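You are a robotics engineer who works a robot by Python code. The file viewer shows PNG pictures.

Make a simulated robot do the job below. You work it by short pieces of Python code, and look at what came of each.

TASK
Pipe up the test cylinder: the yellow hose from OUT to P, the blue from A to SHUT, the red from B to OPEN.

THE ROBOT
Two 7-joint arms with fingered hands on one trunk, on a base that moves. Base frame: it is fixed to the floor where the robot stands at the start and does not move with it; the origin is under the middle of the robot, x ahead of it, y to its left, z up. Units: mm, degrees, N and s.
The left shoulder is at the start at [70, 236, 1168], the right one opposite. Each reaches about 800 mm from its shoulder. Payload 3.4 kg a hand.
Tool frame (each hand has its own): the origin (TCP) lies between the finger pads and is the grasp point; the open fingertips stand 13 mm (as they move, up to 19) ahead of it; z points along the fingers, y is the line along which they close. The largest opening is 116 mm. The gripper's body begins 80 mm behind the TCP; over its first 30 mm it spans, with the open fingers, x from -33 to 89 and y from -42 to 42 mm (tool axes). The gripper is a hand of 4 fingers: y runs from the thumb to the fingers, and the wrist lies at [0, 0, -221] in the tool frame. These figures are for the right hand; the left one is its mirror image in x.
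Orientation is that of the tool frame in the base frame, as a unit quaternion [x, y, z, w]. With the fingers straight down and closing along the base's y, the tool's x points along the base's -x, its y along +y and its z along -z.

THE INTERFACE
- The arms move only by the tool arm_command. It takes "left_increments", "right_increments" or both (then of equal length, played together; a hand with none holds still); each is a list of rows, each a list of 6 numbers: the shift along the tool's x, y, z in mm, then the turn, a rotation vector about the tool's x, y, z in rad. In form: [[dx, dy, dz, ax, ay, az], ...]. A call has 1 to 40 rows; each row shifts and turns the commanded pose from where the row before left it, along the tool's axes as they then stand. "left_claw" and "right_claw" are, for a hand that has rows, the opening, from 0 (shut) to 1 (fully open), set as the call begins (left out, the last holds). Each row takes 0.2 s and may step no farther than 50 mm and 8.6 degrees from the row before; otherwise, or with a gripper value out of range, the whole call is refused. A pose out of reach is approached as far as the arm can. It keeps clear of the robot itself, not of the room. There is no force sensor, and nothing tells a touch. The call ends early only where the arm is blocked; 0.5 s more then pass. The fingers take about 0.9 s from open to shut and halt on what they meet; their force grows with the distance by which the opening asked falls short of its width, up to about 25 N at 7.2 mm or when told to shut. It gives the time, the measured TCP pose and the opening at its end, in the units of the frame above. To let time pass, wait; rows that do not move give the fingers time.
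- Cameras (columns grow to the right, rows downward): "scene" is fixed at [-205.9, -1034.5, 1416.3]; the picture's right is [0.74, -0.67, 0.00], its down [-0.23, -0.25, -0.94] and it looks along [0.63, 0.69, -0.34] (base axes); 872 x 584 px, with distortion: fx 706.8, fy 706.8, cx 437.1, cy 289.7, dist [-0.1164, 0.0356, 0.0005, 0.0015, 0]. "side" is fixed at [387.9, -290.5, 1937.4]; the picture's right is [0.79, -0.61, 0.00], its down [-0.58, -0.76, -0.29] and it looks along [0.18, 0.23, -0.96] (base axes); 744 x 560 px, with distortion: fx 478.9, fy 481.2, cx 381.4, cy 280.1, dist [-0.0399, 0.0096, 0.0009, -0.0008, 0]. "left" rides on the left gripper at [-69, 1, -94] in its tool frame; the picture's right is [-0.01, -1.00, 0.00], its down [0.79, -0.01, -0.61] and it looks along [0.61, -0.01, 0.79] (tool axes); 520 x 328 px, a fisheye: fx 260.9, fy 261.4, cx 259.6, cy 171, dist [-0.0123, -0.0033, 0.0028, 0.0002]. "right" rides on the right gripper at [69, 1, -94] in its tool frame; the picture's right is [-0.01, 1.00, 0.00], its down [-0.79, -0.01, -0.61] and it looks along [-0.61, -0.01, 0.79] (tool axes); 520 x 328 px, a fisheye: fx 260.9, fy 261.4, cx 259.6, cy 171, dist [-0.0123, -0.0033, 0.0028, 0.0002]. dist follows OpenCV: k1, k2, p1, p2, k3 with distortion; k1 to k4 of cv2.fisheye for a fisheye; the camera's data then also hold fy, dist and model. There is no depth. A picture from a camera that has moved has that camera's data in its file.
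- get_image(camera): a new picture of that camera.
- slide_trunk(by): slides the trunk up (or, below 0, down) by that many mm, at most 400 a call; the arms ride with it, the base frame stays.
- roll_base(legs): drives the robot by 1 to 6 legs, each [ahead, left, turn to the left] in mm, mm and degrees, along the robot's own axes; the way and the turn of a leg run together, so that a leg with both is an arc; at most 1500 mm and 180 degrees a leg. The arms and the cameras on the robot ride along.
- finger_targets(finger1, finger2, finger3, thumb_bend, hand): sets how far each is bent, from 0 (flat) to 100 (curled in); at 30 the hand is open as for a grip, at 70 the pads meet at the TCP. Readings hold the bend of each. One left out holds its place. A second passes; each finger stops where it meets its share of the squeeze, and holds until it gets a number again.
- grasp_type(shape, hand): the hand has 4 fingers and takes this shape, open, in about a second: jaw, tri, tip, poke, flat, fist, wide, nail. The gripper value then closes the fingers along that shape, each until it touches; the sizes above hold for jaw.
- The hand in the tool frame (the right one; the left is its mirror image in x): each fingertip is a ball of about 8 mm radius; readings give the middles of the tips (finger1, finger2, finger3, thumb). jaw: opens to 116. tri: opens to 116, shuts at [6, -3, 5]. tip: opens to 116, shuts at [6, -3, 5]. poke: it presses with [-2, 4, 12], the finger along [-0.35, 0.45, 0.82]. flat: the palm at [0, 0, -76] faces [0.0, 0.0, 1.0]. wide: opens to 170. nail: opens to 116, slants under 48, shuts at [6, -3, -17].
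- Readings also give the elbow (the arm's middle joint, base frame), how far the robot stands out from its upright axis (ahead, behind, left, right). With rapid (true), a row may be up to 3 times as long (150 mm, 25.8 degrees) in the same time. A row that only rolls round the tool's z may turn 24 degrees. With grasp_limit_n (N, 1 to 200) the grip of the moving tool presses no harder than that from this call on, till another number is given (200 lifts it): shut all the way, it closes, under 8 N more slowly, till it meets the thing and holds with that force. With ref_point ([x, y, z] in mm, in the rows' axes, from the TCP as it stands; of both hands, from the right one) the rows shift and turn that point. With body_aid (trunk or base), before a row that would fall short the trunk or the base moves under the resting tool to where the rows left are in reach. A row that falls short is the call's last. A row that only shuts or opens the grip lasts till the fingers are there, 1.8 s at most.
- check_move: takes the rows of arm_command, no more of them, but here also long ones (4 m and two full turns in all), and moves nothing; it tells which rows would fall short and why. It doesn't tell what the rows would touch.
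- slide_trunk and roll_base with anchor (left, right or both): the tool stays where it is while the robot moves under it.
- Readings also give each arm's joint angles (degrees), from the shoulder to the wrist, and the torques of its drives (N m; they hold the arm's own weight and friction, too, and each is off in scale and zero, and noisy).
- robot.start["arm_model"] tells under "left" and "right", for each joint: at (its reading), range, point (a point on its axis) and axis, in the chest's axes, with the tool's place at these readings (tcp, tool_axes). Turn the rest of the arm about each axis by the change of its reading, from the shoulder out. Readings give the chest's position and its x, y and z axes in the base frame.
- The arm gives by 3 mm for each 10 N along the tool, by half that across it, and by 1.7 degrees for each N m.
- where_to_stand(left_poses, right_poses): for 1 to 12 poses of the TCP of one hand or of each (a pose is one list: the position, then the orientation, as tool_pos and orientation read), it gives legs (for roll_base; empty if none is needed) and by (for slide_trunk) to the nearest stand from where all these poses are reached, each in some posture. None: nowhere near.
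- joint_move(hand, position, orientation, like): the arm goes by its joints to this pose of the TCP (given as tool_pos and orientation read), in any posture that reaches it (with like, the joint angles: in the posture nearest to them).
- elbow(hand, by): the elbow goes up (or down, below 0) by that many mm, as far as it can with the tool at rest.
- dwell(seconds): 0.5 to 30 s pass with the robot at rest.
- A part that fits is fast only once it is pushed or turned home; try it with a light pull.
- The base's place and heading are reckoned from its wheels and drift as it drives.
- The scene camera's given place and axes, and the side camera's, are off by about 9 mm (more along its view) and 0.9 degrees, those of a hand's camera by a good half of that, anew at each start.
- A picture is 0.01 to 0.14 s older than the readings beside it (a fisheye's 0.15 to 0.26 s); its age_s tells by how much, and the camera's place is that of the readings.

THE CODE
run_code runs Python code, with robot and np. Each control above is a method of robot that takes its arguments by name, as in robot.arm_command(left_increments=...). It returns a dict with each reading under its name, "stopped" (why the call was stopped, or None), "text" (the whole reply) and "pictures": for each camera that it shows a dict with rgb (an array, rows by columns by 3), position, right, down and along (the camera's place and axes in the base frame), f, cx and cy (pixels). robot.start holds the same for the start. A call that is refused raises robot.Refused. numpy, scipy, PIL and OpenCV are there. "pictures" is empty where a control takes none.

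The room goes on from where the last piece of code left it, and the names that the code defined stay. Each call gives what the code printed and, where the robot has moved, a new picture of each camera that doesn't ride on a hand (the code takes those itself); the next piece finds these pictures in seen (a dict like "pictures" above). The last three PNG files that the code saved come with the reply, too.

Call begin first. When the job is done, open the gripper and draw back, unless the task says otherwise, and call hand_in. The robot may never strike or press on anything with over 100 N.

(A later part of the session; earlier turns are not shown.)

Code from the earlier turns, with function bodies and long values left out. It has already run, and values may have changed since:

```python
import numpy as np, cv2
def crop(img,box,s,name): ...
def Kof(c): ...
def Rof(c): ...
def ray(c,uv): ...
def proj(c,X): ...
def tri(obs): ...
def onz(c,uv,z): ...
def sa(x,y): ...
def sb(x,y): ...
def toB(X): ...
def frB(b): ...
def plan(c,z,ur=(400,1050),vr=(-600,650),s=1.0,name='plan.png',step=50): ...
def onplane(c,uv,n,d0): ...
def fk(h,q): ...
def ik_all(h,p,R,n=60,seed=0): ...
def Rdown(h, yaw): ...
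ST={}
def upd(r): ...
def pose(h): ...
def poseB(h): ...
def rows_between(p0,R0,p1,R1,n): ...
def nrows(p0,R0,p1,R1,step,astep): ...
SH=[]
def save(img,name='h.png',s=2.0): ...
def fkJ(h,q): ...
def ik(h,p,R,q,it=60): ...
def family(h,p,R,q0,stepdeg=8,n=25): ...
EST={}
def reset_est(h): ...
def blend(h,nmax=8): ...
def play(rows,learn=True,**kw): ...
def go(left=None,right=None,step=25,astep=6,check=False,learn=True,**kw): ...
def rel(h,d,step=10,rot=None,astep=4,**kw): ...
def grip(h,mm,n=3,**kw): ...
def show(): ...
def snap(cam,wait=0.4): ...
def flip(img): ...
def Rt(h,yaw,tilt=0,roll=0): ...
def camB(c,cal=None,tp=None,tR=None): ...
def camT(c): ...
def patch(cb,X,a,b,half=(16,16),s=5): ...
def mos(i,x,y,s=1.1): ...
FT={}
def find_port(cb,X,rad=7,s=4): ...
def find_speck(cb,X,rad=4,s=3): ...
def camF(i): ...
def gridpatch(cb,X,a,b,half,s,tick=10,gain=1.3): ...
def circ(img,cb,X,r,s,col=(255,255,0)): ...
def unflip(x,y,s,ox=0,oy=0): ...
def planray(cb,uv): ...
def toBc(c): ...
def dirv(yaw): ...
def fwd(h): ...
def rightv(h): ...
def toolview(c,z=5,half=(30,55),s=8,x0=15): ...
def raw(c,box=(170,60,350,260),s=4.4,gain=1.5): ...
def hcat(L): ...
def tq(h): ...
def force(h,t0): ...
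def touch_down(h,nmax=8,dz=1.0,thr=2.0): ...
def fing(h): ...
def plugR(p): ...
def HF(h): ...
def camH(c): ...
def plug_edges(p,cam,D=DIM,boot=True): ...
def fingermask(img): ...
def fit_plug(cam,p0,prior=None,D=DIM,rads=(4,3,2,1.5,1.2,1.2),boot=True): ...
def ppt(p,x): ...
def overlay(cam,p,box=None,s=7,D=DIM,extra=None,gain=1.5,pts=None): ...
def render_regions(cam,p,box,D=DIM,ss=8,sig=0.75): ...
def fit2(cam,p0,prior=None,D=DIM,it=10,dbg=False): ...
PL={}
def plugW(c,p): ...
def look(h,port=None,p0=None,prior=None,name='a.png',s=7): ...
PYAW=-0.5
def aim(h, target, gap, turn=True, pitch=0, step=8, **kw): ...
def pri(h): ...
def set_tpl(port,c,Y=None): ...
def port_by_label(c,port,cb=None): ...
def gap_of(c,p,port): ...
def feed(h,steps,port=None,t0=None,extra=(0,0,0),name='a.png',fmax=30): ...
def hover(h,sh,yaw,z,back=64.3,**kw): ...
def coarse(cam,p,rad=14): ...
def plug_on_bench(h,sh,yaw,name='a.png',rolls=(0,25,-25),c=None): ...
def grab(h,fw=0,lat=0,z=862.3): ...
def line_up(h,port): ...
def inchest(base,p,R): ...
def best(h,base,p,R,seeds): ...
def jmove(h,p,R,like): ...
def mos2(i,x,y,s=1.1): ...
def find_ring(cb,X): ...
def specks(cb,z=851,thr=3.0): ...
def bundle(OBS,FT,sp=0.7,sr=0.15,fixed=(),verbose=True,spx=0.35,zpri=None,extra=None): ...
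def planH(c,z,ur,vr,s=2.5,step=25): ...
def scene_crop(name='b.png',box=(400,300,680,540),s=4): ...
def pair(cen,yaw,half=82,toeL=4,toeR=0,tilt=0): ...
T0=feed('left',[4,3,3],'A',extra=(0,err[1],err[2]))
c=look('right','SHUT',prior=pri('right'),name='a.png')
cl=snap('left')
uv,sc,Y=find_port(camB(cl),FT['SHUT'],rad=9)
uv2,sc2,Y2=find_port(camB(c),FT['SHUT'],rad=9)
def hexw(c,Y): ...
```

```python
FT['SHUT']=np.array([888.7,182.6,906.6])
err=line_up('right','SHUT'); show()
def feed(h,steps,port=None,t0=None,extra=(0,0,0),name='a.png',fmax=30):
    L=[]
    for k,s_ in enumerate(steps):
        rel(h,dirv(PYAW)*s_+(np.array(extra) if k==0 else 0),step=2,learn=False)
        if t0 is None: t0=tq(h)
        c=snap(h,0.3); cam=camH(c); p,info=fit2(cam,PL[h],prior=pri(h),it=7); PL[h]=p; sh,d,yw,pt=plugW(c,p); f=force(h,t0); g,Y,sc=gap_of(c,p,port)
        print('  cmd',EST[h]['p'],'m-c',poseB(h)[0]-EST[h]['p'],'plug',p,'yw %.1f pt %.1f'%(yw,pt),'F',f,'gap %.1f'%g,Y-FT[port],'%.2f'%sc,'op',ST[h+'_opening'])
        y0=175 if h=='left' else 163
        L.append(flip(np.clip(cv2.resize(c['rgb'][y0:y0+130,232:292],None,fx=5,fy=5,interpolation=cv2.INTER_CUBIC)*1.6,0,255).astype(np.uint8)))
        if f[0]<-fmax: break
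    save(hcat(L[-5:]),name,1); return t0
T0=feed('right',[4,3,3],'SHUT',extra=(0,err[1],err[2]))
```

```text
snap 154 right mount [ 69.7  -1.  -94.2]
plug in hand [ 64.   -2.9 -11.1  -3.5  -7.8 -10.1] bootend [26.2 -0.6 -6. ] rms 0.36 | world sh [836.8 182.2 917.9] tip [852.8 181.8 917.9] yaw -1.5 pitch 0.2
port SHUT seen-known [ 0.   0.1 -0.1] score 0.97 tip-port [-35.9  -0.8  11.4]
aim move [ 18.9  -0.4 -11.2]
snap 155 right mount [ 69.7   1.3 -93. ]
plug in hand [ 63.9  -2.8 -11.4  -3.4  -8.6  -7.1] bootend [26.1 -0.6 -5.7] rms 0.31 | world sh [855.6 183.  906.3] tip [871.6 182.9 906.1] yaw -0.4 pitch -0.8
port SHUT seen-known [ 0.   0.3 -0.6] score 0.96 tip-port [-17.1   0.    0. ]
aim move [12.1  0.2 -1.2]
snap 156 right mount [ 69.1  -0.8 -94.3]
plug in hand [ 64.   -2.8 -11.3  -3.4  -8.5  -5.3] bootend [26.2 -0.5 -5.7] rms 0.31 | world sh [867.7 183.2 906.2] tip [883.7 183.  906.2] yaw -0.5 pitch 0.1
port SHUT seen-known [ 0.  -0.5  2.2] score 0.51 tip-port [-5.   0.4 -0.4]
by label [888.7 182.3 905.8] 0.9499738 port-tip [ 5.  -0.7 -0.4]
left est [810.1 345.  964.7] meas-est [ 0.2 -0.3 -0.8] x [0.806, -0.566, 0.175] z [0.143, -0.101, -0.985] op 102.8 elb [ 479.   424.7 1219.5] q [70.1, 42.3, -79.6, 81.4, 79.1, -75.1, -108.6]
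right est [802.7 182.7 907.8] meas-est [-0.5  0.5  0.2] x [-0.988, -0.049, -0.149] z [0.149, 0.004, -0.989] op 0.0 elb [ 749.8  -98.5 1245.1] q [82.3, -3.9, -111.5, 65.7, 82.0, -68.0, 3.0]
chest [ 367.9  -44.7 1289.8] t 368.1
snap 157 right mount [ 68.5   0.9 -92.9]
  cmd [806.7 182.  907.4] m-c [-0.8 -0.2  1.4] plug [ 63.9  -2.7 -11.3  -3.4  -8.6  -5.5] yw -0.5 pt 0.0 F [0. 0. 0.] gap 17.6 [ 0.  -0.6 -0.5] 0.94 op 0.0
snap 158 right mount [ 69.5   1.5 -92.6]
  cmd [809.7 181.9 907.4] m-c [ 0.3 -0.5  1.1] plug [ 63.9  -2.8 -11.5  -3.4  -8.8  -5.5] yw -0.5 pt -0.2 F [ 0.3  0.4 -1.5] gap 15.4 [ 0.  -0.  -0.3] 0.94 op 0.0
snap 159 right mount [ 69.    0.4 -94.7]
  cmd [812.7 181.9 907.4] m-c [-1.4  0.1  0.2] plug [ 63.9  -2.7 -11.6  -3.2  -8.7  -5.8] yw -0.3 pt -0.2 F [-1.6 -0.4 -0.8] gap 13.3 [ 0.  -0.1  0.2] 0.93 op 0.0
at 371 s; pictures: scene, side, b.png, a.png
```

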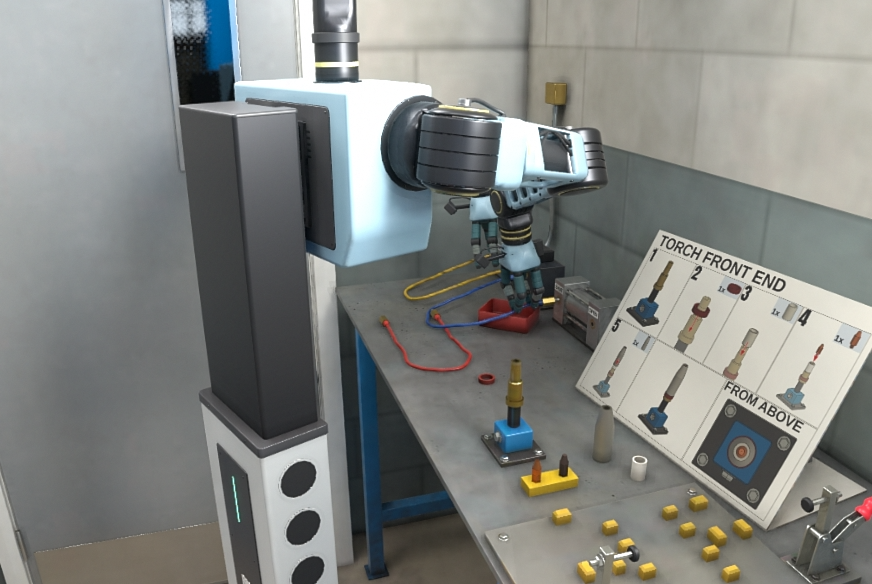

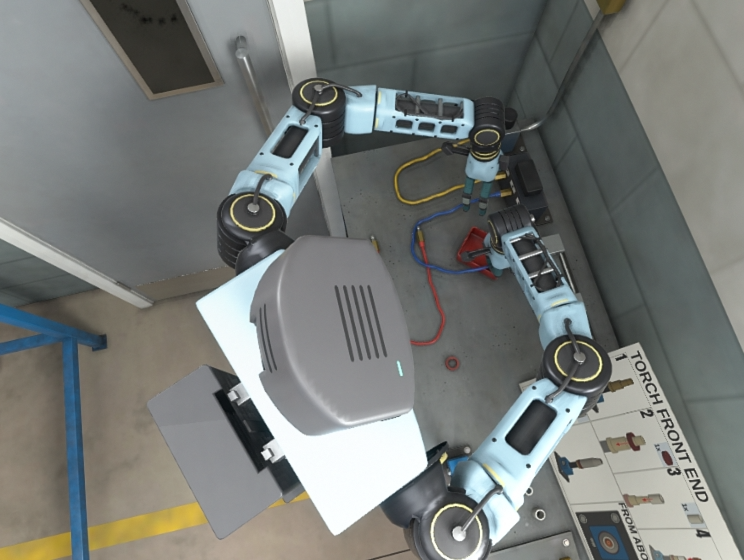

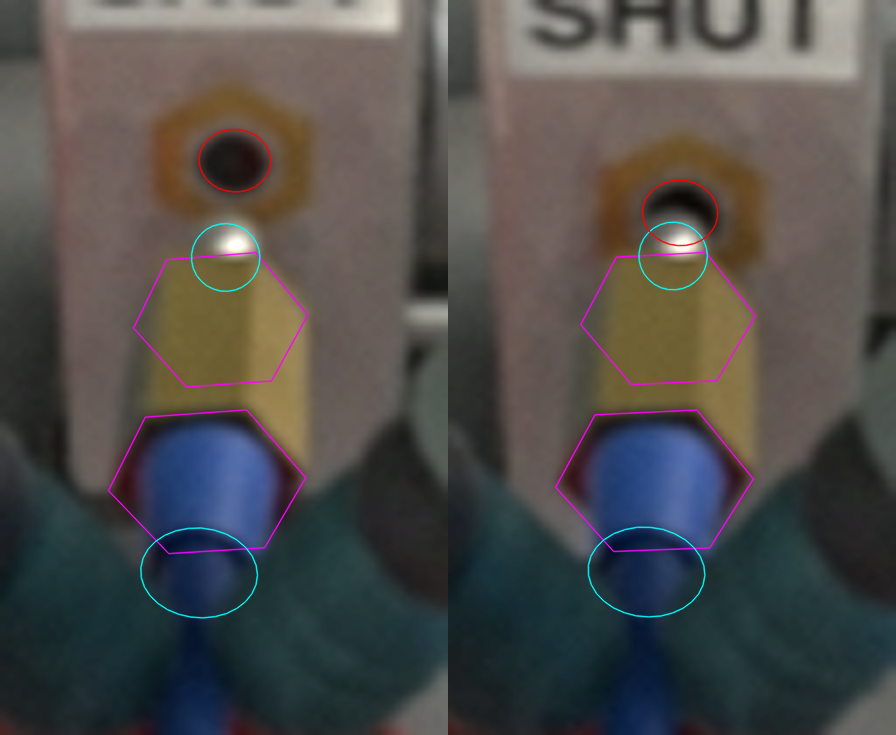

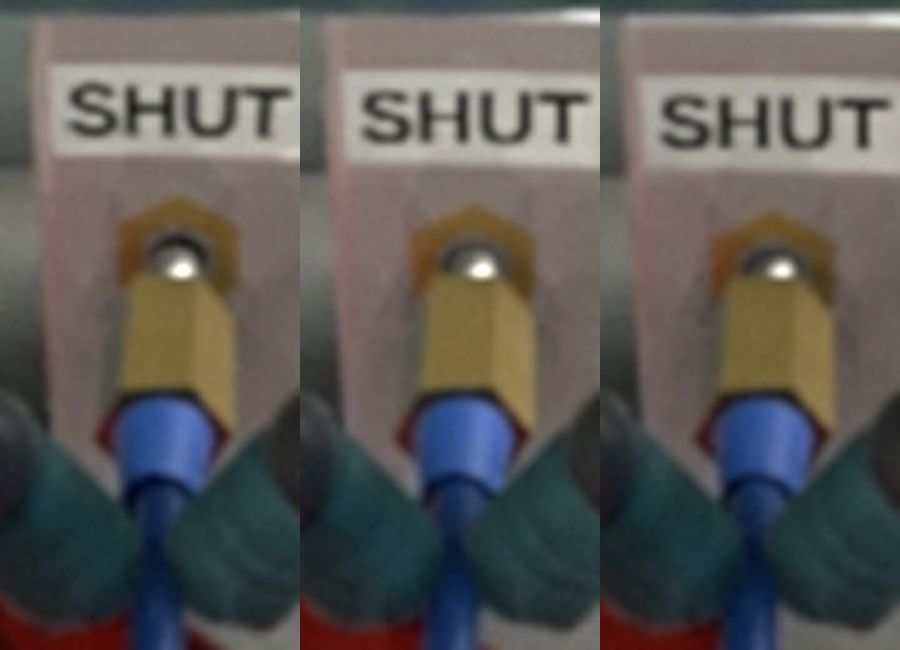

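```python
feed('right',[3,3,3,3,2,2,2],'SHUT',T0,fmax=24); fing('right')
```

```text
snap 160 right mount [ 71.    0.6 -95.4]
  cmd [815.7 181.9 907.4] m-c [-1.7  0.   0.5] plug [ 63.8  -2.8 -12.5  -3.4  -9.7  -6.4] yw -0.5 pt -1.1 F [-5.3 -0.2 -0.9] gap 12.1 [ 0.  -0.2  0.2] 0.90 op 0.0
snap 161 right mount [ 69.7   0.2 -94.5]
  cmd [818.7 181.9 907.4] m-c [-1.9  1.   1.4] plug [ 63.9  -3.  -12.2  -3.7  -9.   -6.1] yw -0.8 pt -0.5 F [-4.7 -1.1 -0.7] gap 7.1 [ 0.  -0.5 -0.5] 0.89 op 0.0
snap 162 right mount [ 69.5   0.5 -95.2]
  cmd [821.7 181.8 907.4] m-c [-2.8  1.4  0.5] plug [ 63.9  -3.1 -12.4  -3.9  -8.9  -6.3] yw -1.0 pt -0.3 F [-7.7  0.6 -1.2] gap 5.9 [ 0.  -0.7  0.5] 0.89 op 0.0
snap 163 right mount [ 69.9   0.3 -95.5]
  cmd [824.7 181.8 907.4] m-c [-4.4  0.9  1.6] plug [ 63.8  -3.3 -12.8  -4.2  -8.9  -7.2] yw -1.3 pt -0.4 F [-11.    0.2  -0.3] gap 4.4 [ 0. -1.  1.] 0.86 op 0.0
snap 164 right mount [ 69.6   1.5 -93.9]
  cmd [826.7 181.8 907.4] m-c [-5.1  0.3  1.6] plug [ 63.8  -3.7 -13.   -5.   -8.8  -7.7] yw -2.1 pt -0.3 F [-13.2   1.3  -2.9] gap 3.7 [ 0.  -1.4  1.7] 0.82 op 0.0
snap 165 right mount [ 70.2   1.7 -95. ]
  cmd [828.7 181.8 907.4] m-c [-7.1  0.4  1.5] plug [ 63.7  -3.3 -13.7  -4.6  -9.6  -7.2] yw -1.7 pt -1.1 F [-15.2  -1.2  -0.2] gap 3.1 [ 0.  -1.   1.9] 0.81 op 0.0
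snap 166 right mount [ 69.3   0.4 -94.2]
  cmd [830.7 181.8 907.4] m-c [-5.3  0.7  2.2] plug [ 63.7  -3.4 -13.9  -4.9 -10.   -8.1] yw -2.0 pt -1.4 F [-13.8  -0.2  -1.1] gap 0.8 [ 0.  -1.1  1.5] 0.83 op 0.0
right 0.0 [[19.4, 7.2, 7.1], [-18.6, 9.2, 6.2], [-19.1, -7.9, 5.9], [17.9, -7.7, 6.1]] [70.0, 68.0, 69.0, 70.0]
at 376 s; pictures: scene, side, a.png
```

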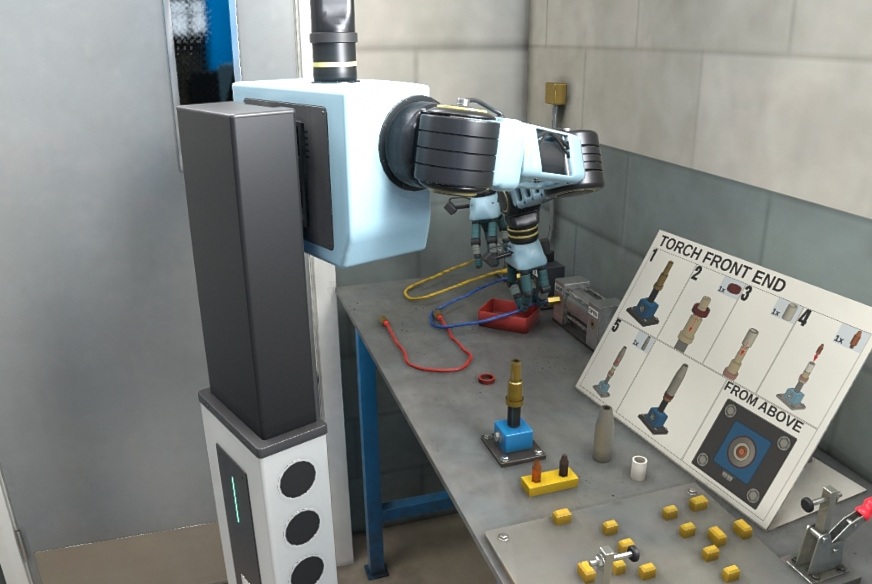

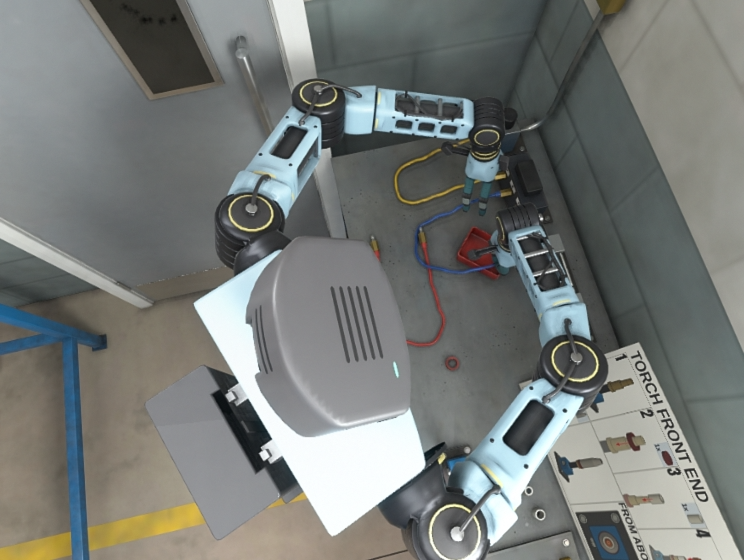

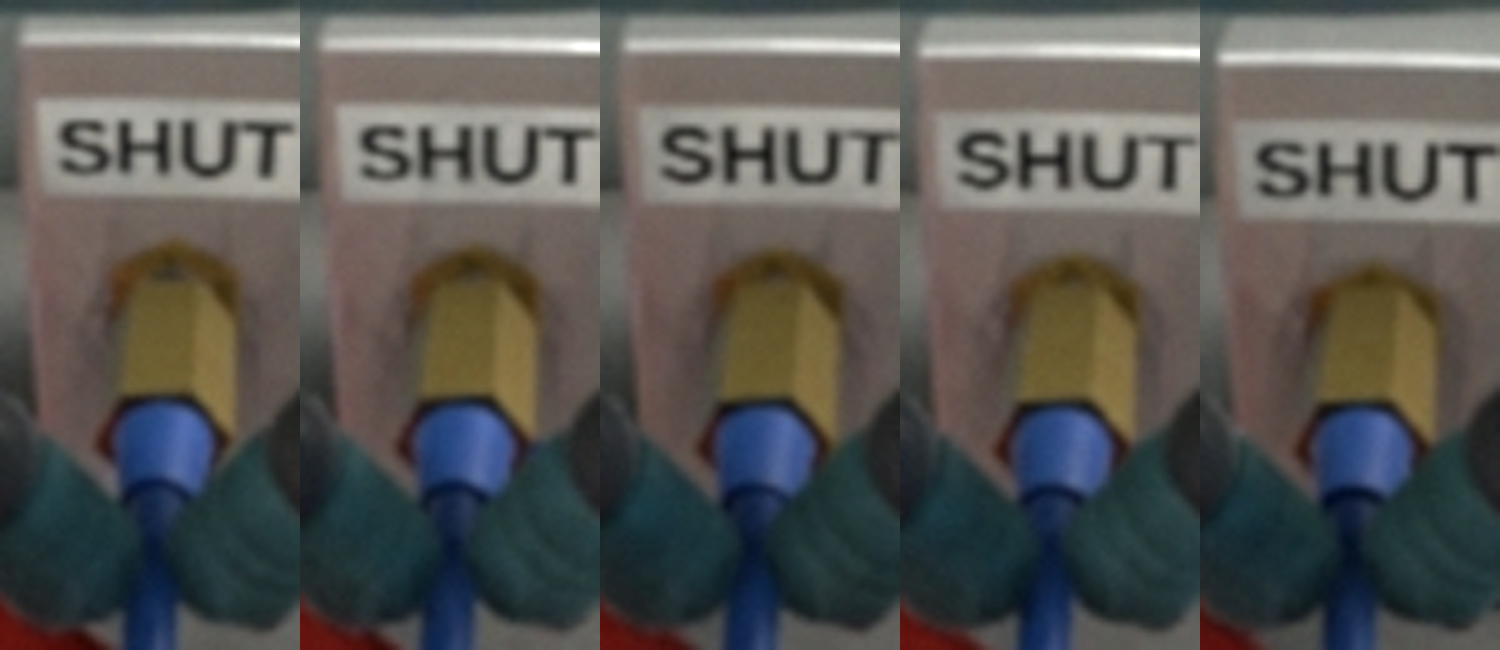

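```python
show()
T0=feed('right',[3,-6,-4,-4,-2],'SHUT',T0,fmax=26)
```

```text
left est [810.1 345.  964.7] meas-est [-0.5 -0.  -0.7] x [0.806, -0.566, 0.175] z [0.143, -0.101, -0.985] op 102.8 elb [ 480.1  424.6 1218.9] q [70.2, 41.9, -79.7, 80.8, 79.1, -75.1, -108.8]
right est [830.7 181.8 907.4] meas-est [-5.3  0.7  2.2] x [-0.988, -0.051, -0.145] z [0.145, 0.005, -0.989] op 0.0 elb [ 747.6 -101.  1235.3] q [81.1, -4.1, -110.2, 59.7, 83.2, -67.9, -3.2]
chest [ 364.8  -45.  1290.2] t 375.6
snap 167 right mount [ 69.3   0.3 -94.2]
  cmd [833.7 181.7 907.4] m-c [-7.9  0.7  2.6] plug [ 63.5  -3.3 -14.5  -4.6 -11.2  -7.9] yw -1.6 pt -2.7 F [-16.9  -1.7   0. ] gap -0.2 [ 0.  -0.9  2.3] 0.79 op 0.0
snap 168 right mount [ 68.9   1.6 -94.2]
  cmd [827.7 181.8 907.4] m-c [-3.3  0.1  1.9] plug [ 63.4  -3.2 -14.5  -4.7 -12.5  -7.2] yw -1.8 pt -4.0 F [-8.7 -0.9  0.2] gap 2.1 [ 0.  -0.6 -0.3] 0.89 op 0.0
snap 169 right mount [ 70.3   1.4 -95.5]
  cmd [823.7 181.8 907.4] m-c [0.9 0.1 1.4] plug [ 63.2  -3.1 -14.6  -4.4 -13.7  -7.7] yw -1.5 pt -5.1 F [-2.6  1.6 -1.6] gap 4.4 [ 0.  -0.4 -1.9] 0.92 op 0.0
snap 170 right mount [ 68.6   0.  -94.5]
  cmd [819.7 181.9 907.4] m-c [2.3 0.  1.1] plug [ 63.3  -2.6 -13.8  -3.8 -13.6  -7.4] yw -0.8 pt -5.0 F [ 4.8  2.  -1.4] gap 5.4 [ 0.   0.3 -3.1] 0.92 op 0.0
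snap 171 right mount [ 69.   -0.4 -93.9]
  cmd [817.7 181.9 907.4] m-c [ 3.9 -0.2  1.2] plug [ 63.2  -2.6 -13.9  -3.4 -14.3  -6.7] yw -0.5 pt -5.7 F [ 8.   1.5 -1.5] gap 6.9 [ 0.   0.3 -3.8] 0.91 op 0.0
at 380 s; pictures: scene, side, a.png
```

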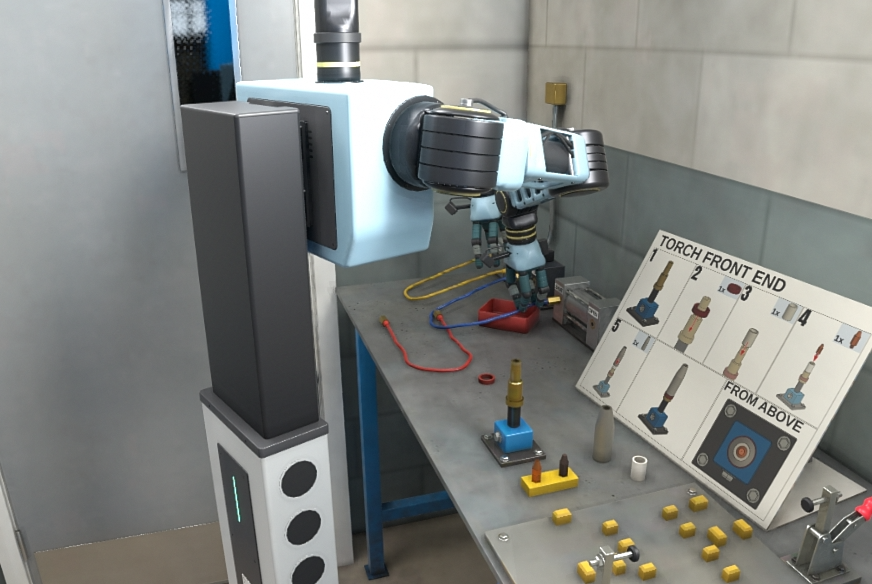

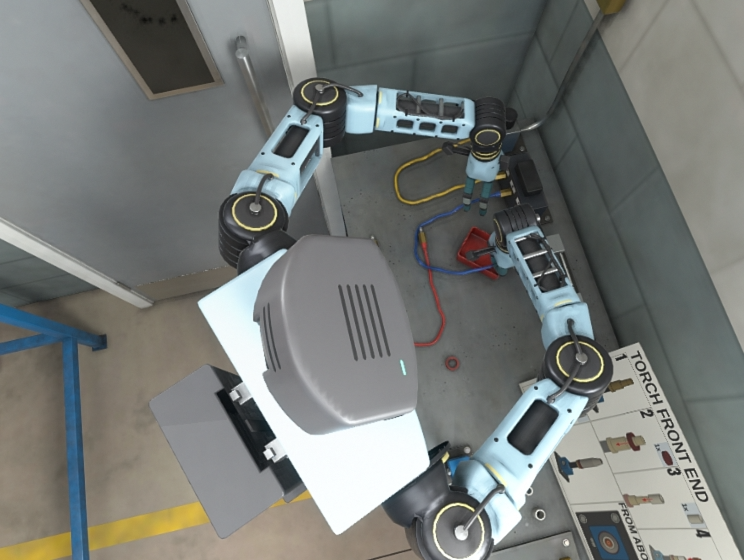

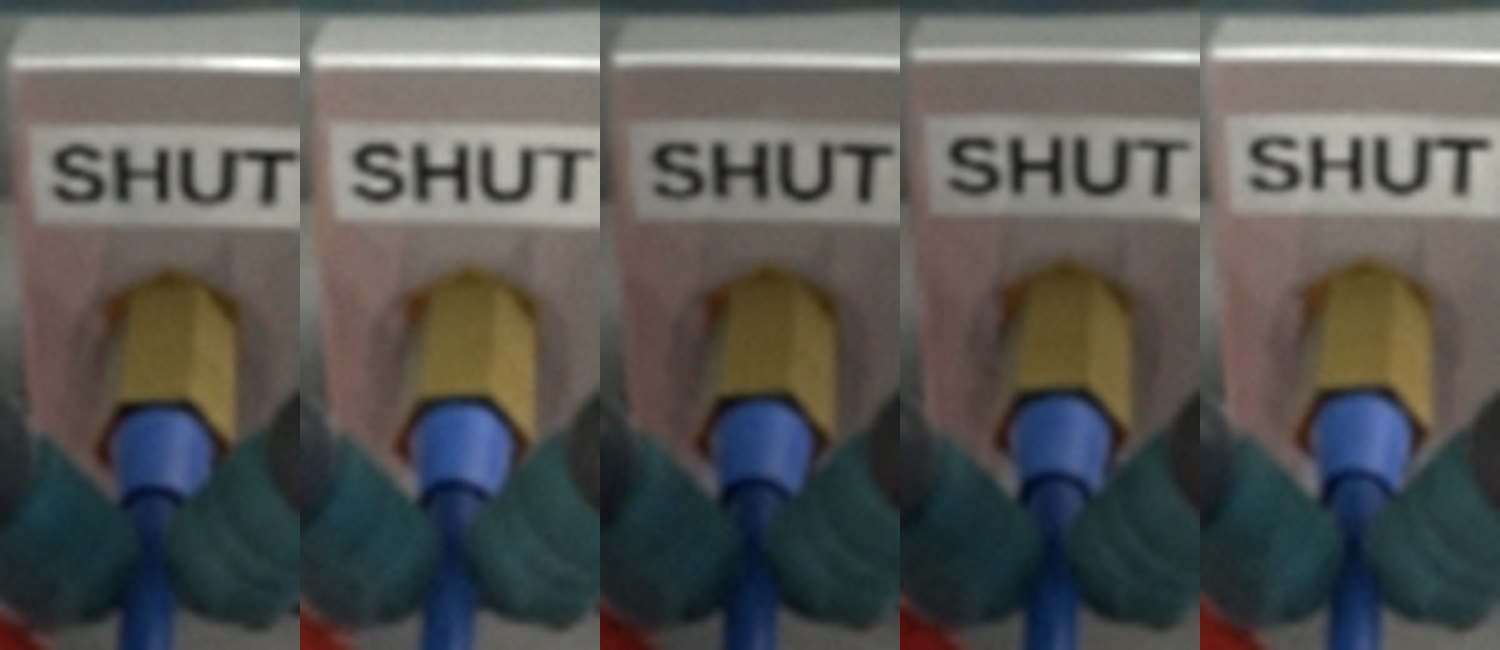

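```python
T0=feed('right',[-2],'SHUT',T0,fmax=26)
rel('right',dirv(PYAW)*7.0,step=3,learn=False)
grip('right',22,n=4,learn=False)
rel('right',(-3,0,45))
show()
c=snap('right',0.4)
save(raw(c,(0,0,520,328),2,1.3),'b.png',1)
```

```text
snap 172 right mount [ 68.9  -0.6 -95.6]
  cmd [815.7 181.9 907.4] m-c [ 6.  -0.3  0.9] plug [ 63.4  -2.2 -13.2  -3.  -13.6  -6.6] yw -0.1 pt -5.0 F [12.   1.9 -2.5] gap 6.1 [ 0.   1.  -4.7] 0.90 op 0.0
left est [810.  345.  964.6] meas-est [-0.3 -0.1 -0.6] x [0.807, -0.565, 0.172] z [0.141, -0.099, -0.985] op 102.8 elb [ 476.   424.7 1220.9] q [70.2, 42.3, -79.6, 81.4, 79.1, -75.1, -108.6]
right est [819.8 181.8 952.4] meas-est [ 1.  -0.1 -0. ] x [-0.987, -0.049, -0.151] z [0.151, 0.004, -0.989] op 24.2 elb [ 756.5 -110.  1266.4] q [86.9, -1.4, -108.4, 67.8, 84.8, -71.8, 0.5]
chest [ 367.9  -45.4 1290.1] t 384.7
snap 173 right mount [ 69.4   0.4 -95.8]
at 385 s; pictures: scene, side, a.png, b.png
```

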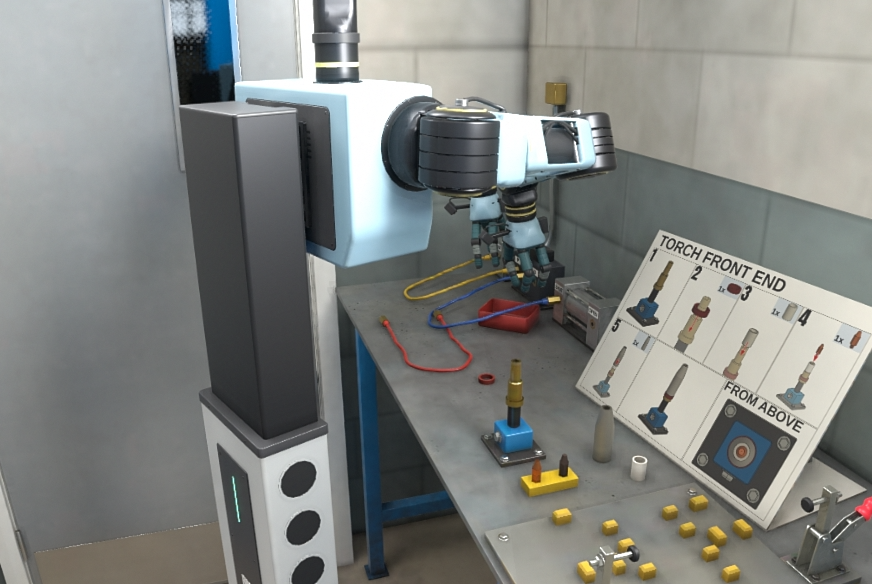

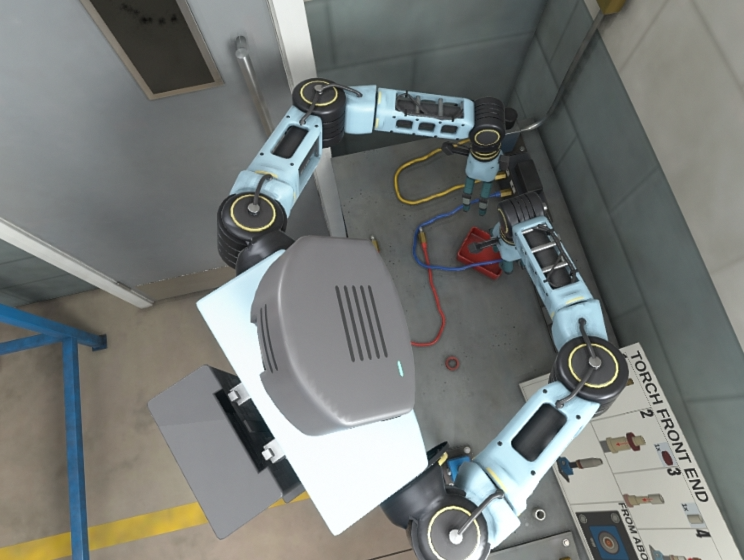

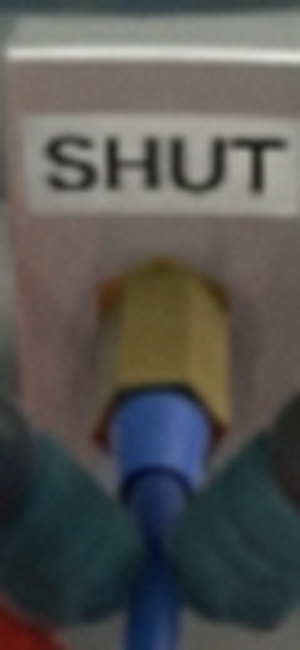

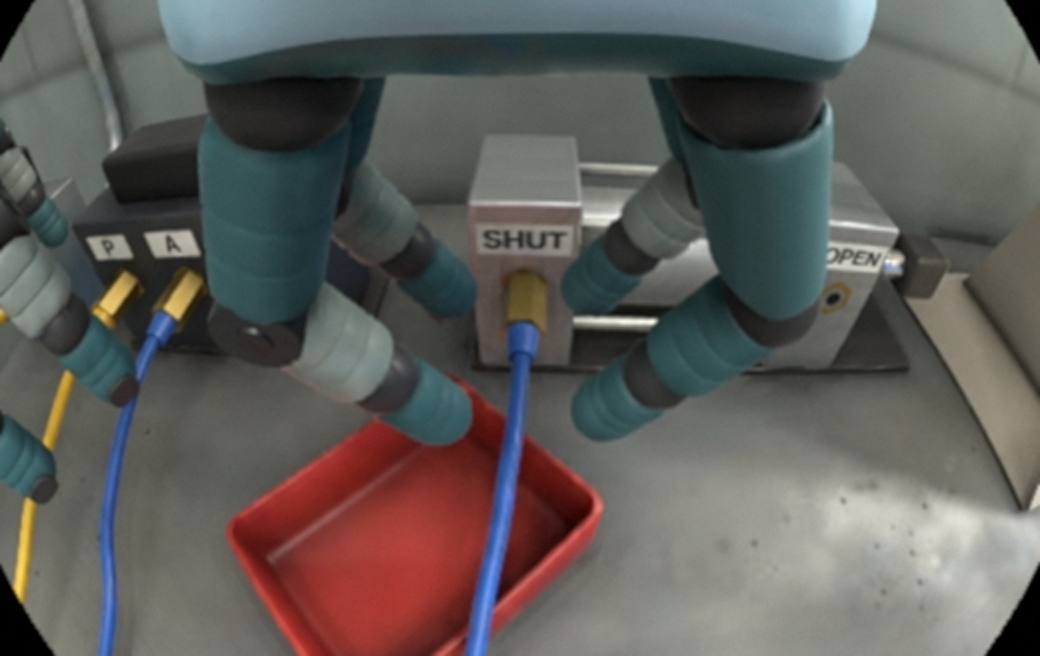

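```python
import inspect
go(right=(np.array([720,190,1010.]),Rt('right',30,0,0)),right_claw=0.8)
show()
c=snap('right',0.4)
save(raw(c,(0,0,520,328),2,1.3),'a.png',1)
scene_crop('b.png',(350,240,600,400),5)
```

```text
left est [810.  345.  964.5] meas-est [-0.3 -0.1 -0.6] x [0.807, -0.565, 0.172] z [0.141, -0.099, -0.985] op 102.8 elb [ 480.6  428.5 1223.4] q [70.1, 42.2, -79.6, 81.3, 79.1, -75.1, -108.6]
right est [ 720.   190.  1010.2] meas-est [-0.2  0.   1.1] x [-0.867, -0.498, -0.002] z [0.004, -0.003, -1.0] op 92.5 elb [ 760.9 -107.8 1291.3] q [91.6, -1.6, -101.7, 80.9, 93.1, -78.7, -16.2]
chest [ 367.6  -45.2 1290.6] t 386.2
snap 174 right mount [ 69.3   0.3 -94.2]
at 386 s; pictures: scene, side, a.png, b.png
```

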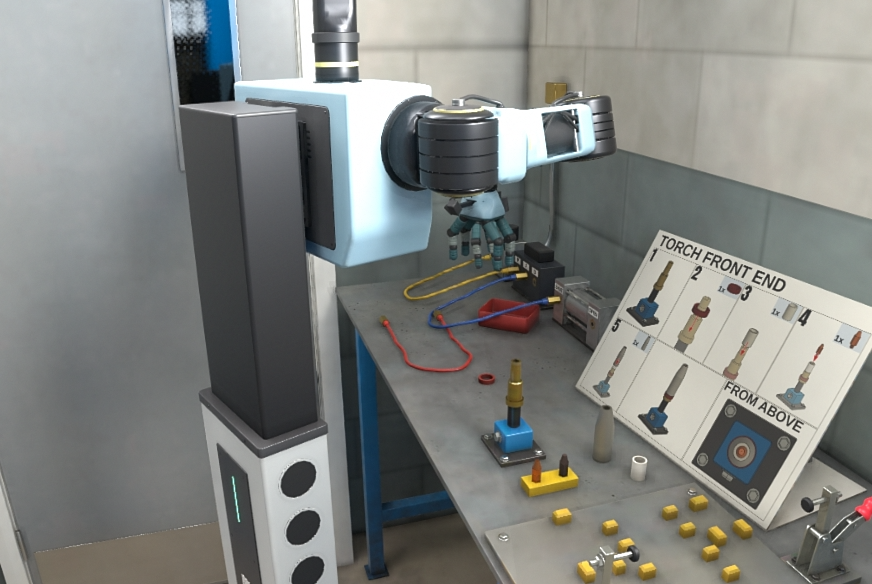

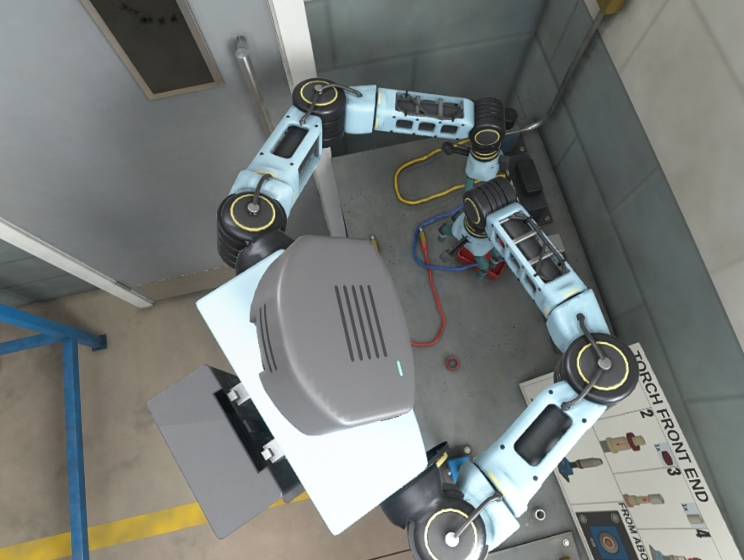

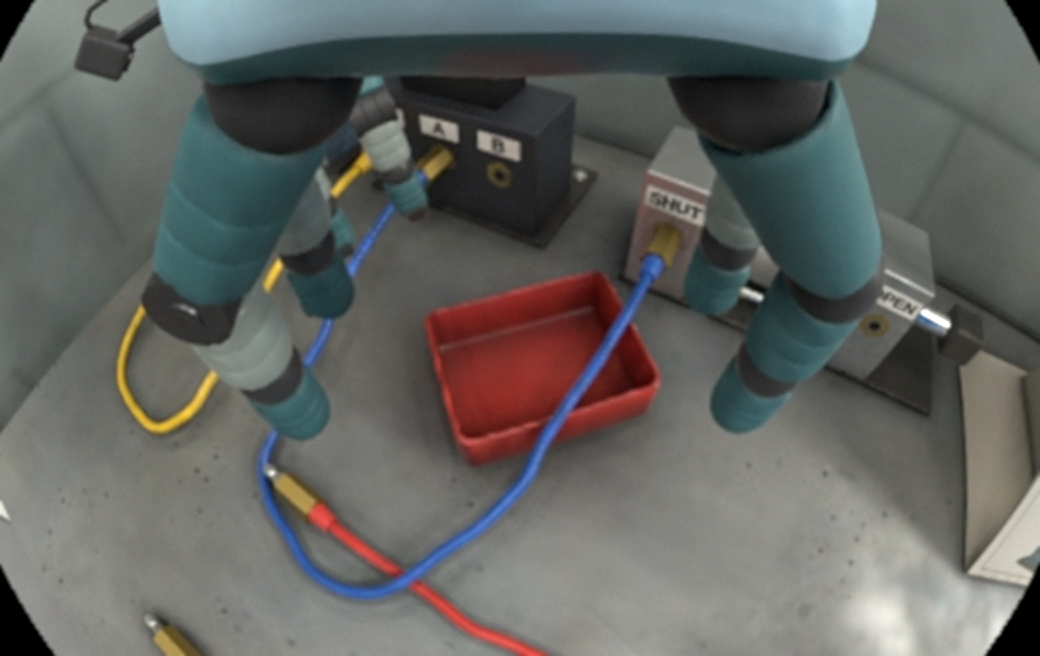

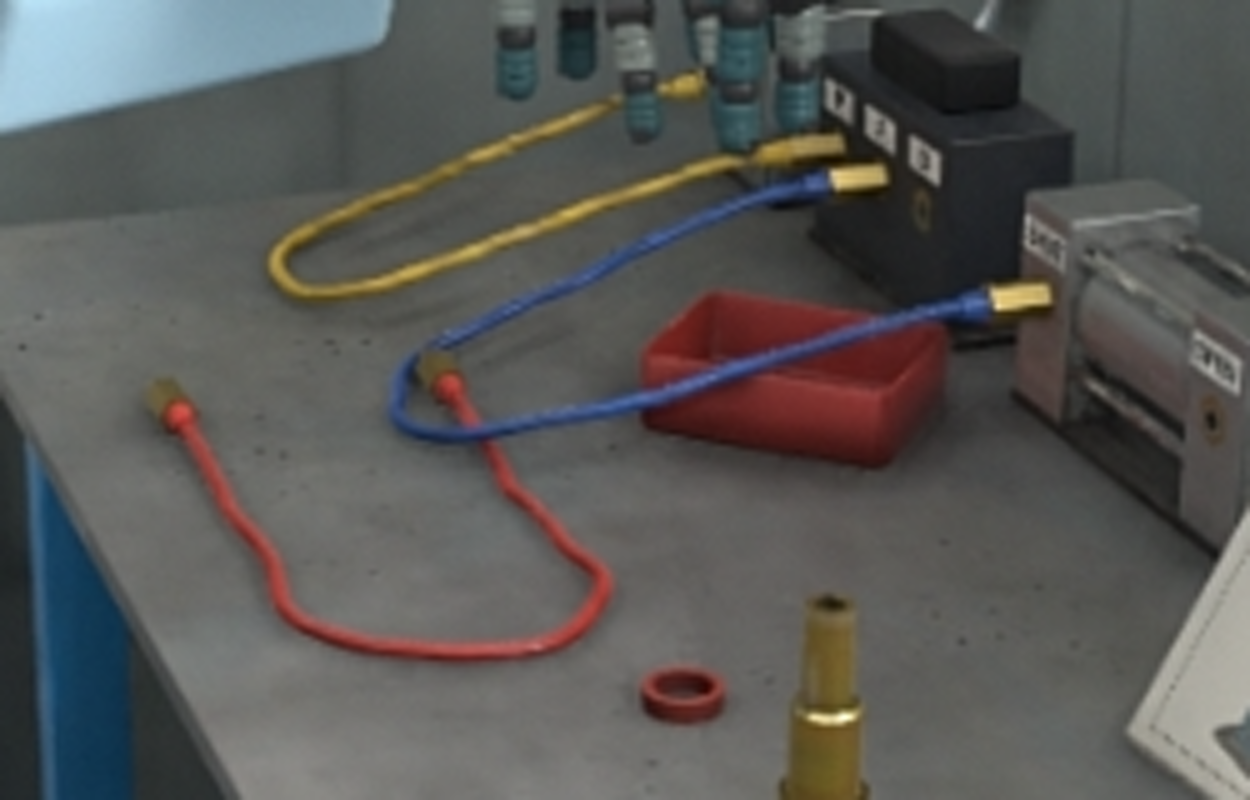

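```python
c1=c
go(right=(np.array([650,120,1000.]),Rt('right',88,0,0)),right_claw=1.0)
show()
c2=snap('right',0.4)
save(raw(c2,(0,0,520,328),2,1.3),'a.png',1)
im=planH(c2,855,(490,800),(-40,400),s=2.2)
print(type(im))
```

```text
left est [810.  345.  964.4] meas-est [-0.1 -0.1 -0.5] x [0.807, -0.565, 0.172] z [0.141, -0.099, -0.985] op 102.8 elb [ 481.6  423.5 1220.1] q [69.8, 42.1, -79.8, 80.9, 78.9, -74.6, -108.8]
right est [ 650.1  120.  1000.2] meas-est [ 0.8 -0.1  1.5] x [-0.037, -0.999, -0.002] z [0.004, 0.002, -1.0] op 115.8 elb [ 774.7 -148.1 1299.4] q [92.5, 7.5, -104.4, 107.6, 87.5, -75.8, -56.2]
chest [ 368.   -46.8 1294.2] t 389.0
snap 176 right mount [ 70.1   2.2 -94.3]
<class 'numpy.ndarray'>
at 389 s; pictures: scene, side, a.png
```

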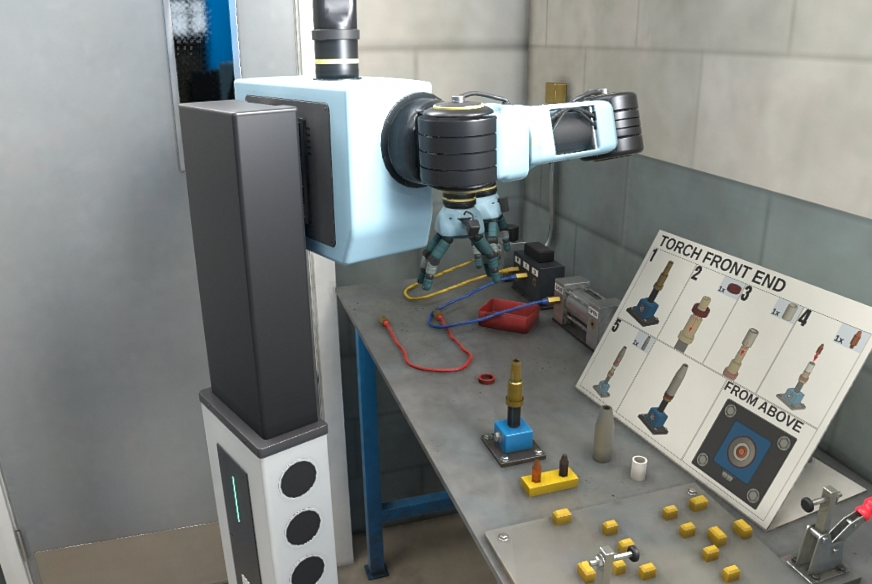

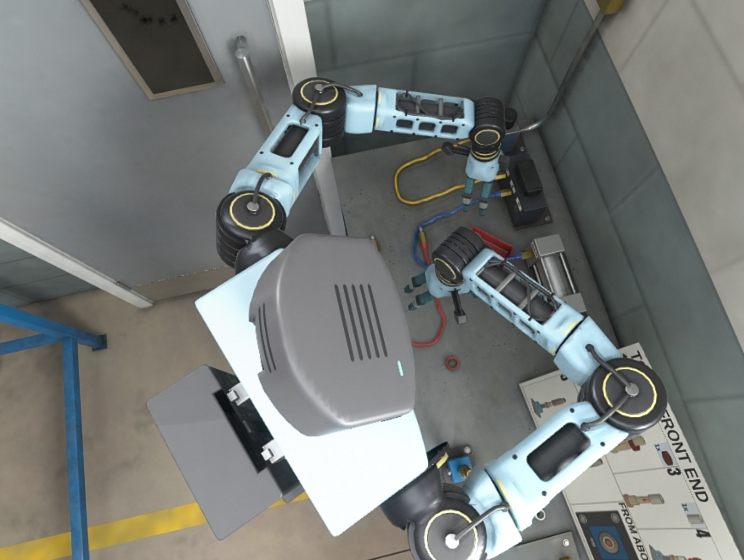

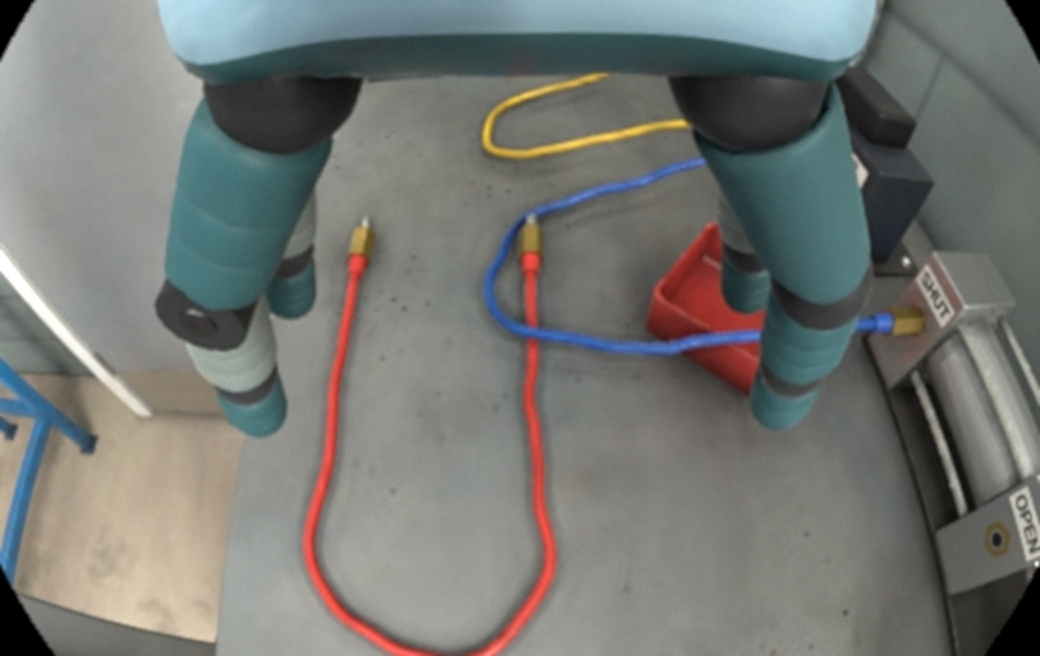

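```python
im2=planH(c2,855,(490,800),(-40,400),s=2.2)
im1=planH(c1,855,(490,800),(-40,400),s=2.2)
save(im2,'a.png',1); save(im1,'b.png',1)
plan(seen['side'],855,(490,900),(-280,400),1.5,'c.png')
```

```text
at 389 s; pictures: a.png, b.png, c.png
```

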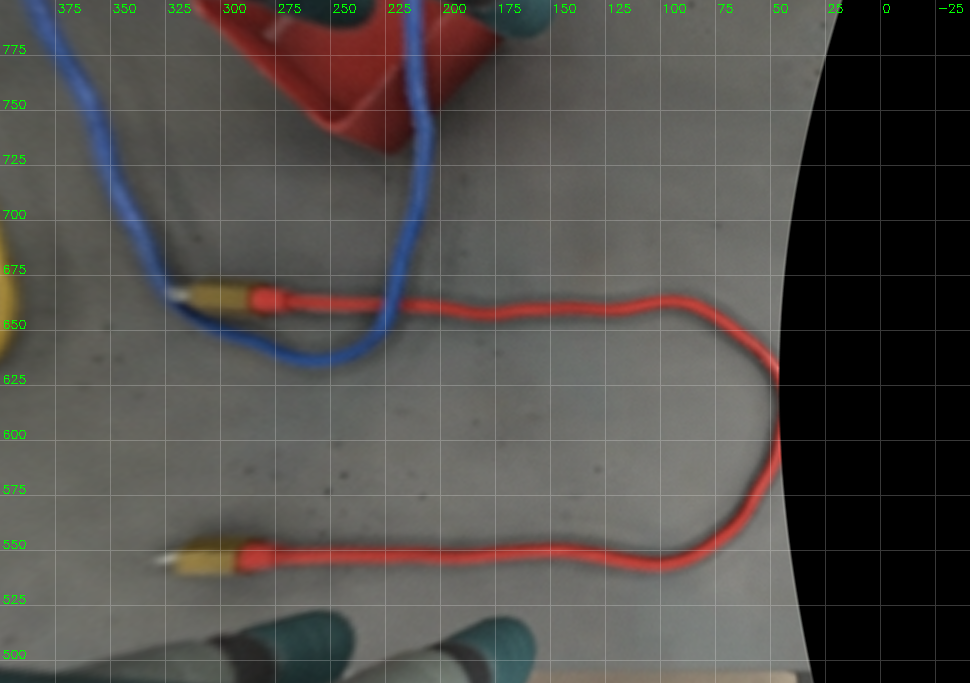

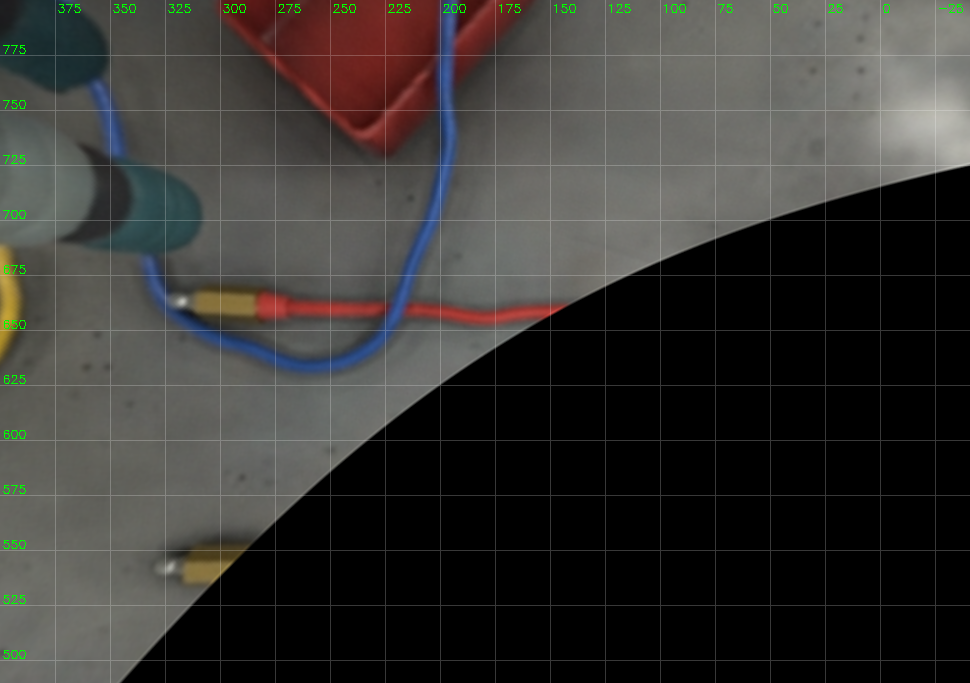

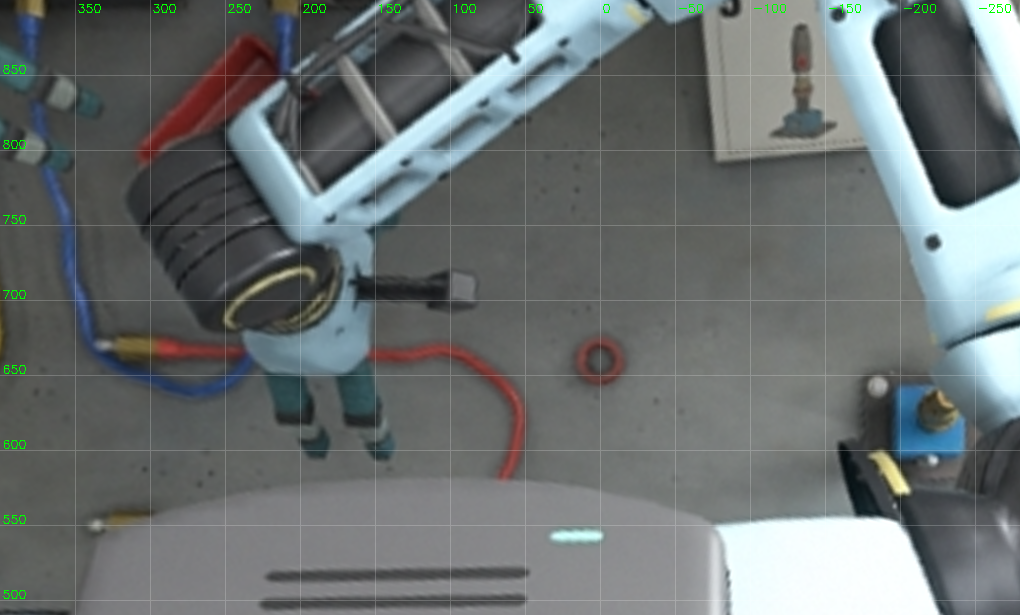

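```python
go(right=(np.array([659.5,165,930.]),Rt('right',90,0,0)),right_claw=0.3)
go(right=(np.array([659.5,165,880.]),Rt('right',90,0,0)),step=12)
show()
c=snap('right',0.4)
save(raw(c,(0,0,520,328),2,1.3),'a.png',1)
save(planH(c,854.5,(600,720),(90,340),s=4),'b.png',1)
```

```text
left est [809.9 344.9 964.4] meas-est [-0.2 -0.1 -0.4] x [0.807, -0.565, 0.172] z [0.141, -0.099, -0.985] op 102.8 elb [ 481.6  423.5 1220.1] q [69.8, 42.0, -79.8, 81.0, 78.9, -74.6, -108.8]
right est [659.5 165.  880. ] meas-est [-0.1 -0.1  0.3] x [-0.002, -1.0, 0.001] z [0.002, -0.001, -1.0] op 33.9 elb [ 743.3 -102.1 1228.6] q [78.4, -4.7, -113.8, 83.5, 80.0, -66.4, -65.6]
chest [ 367.9  -46.6 1294.2] t 392.1
snap 177 right mount [ 70.   1. -94.]
at 392 s; pictures: scene, side, a.png, b.png
```

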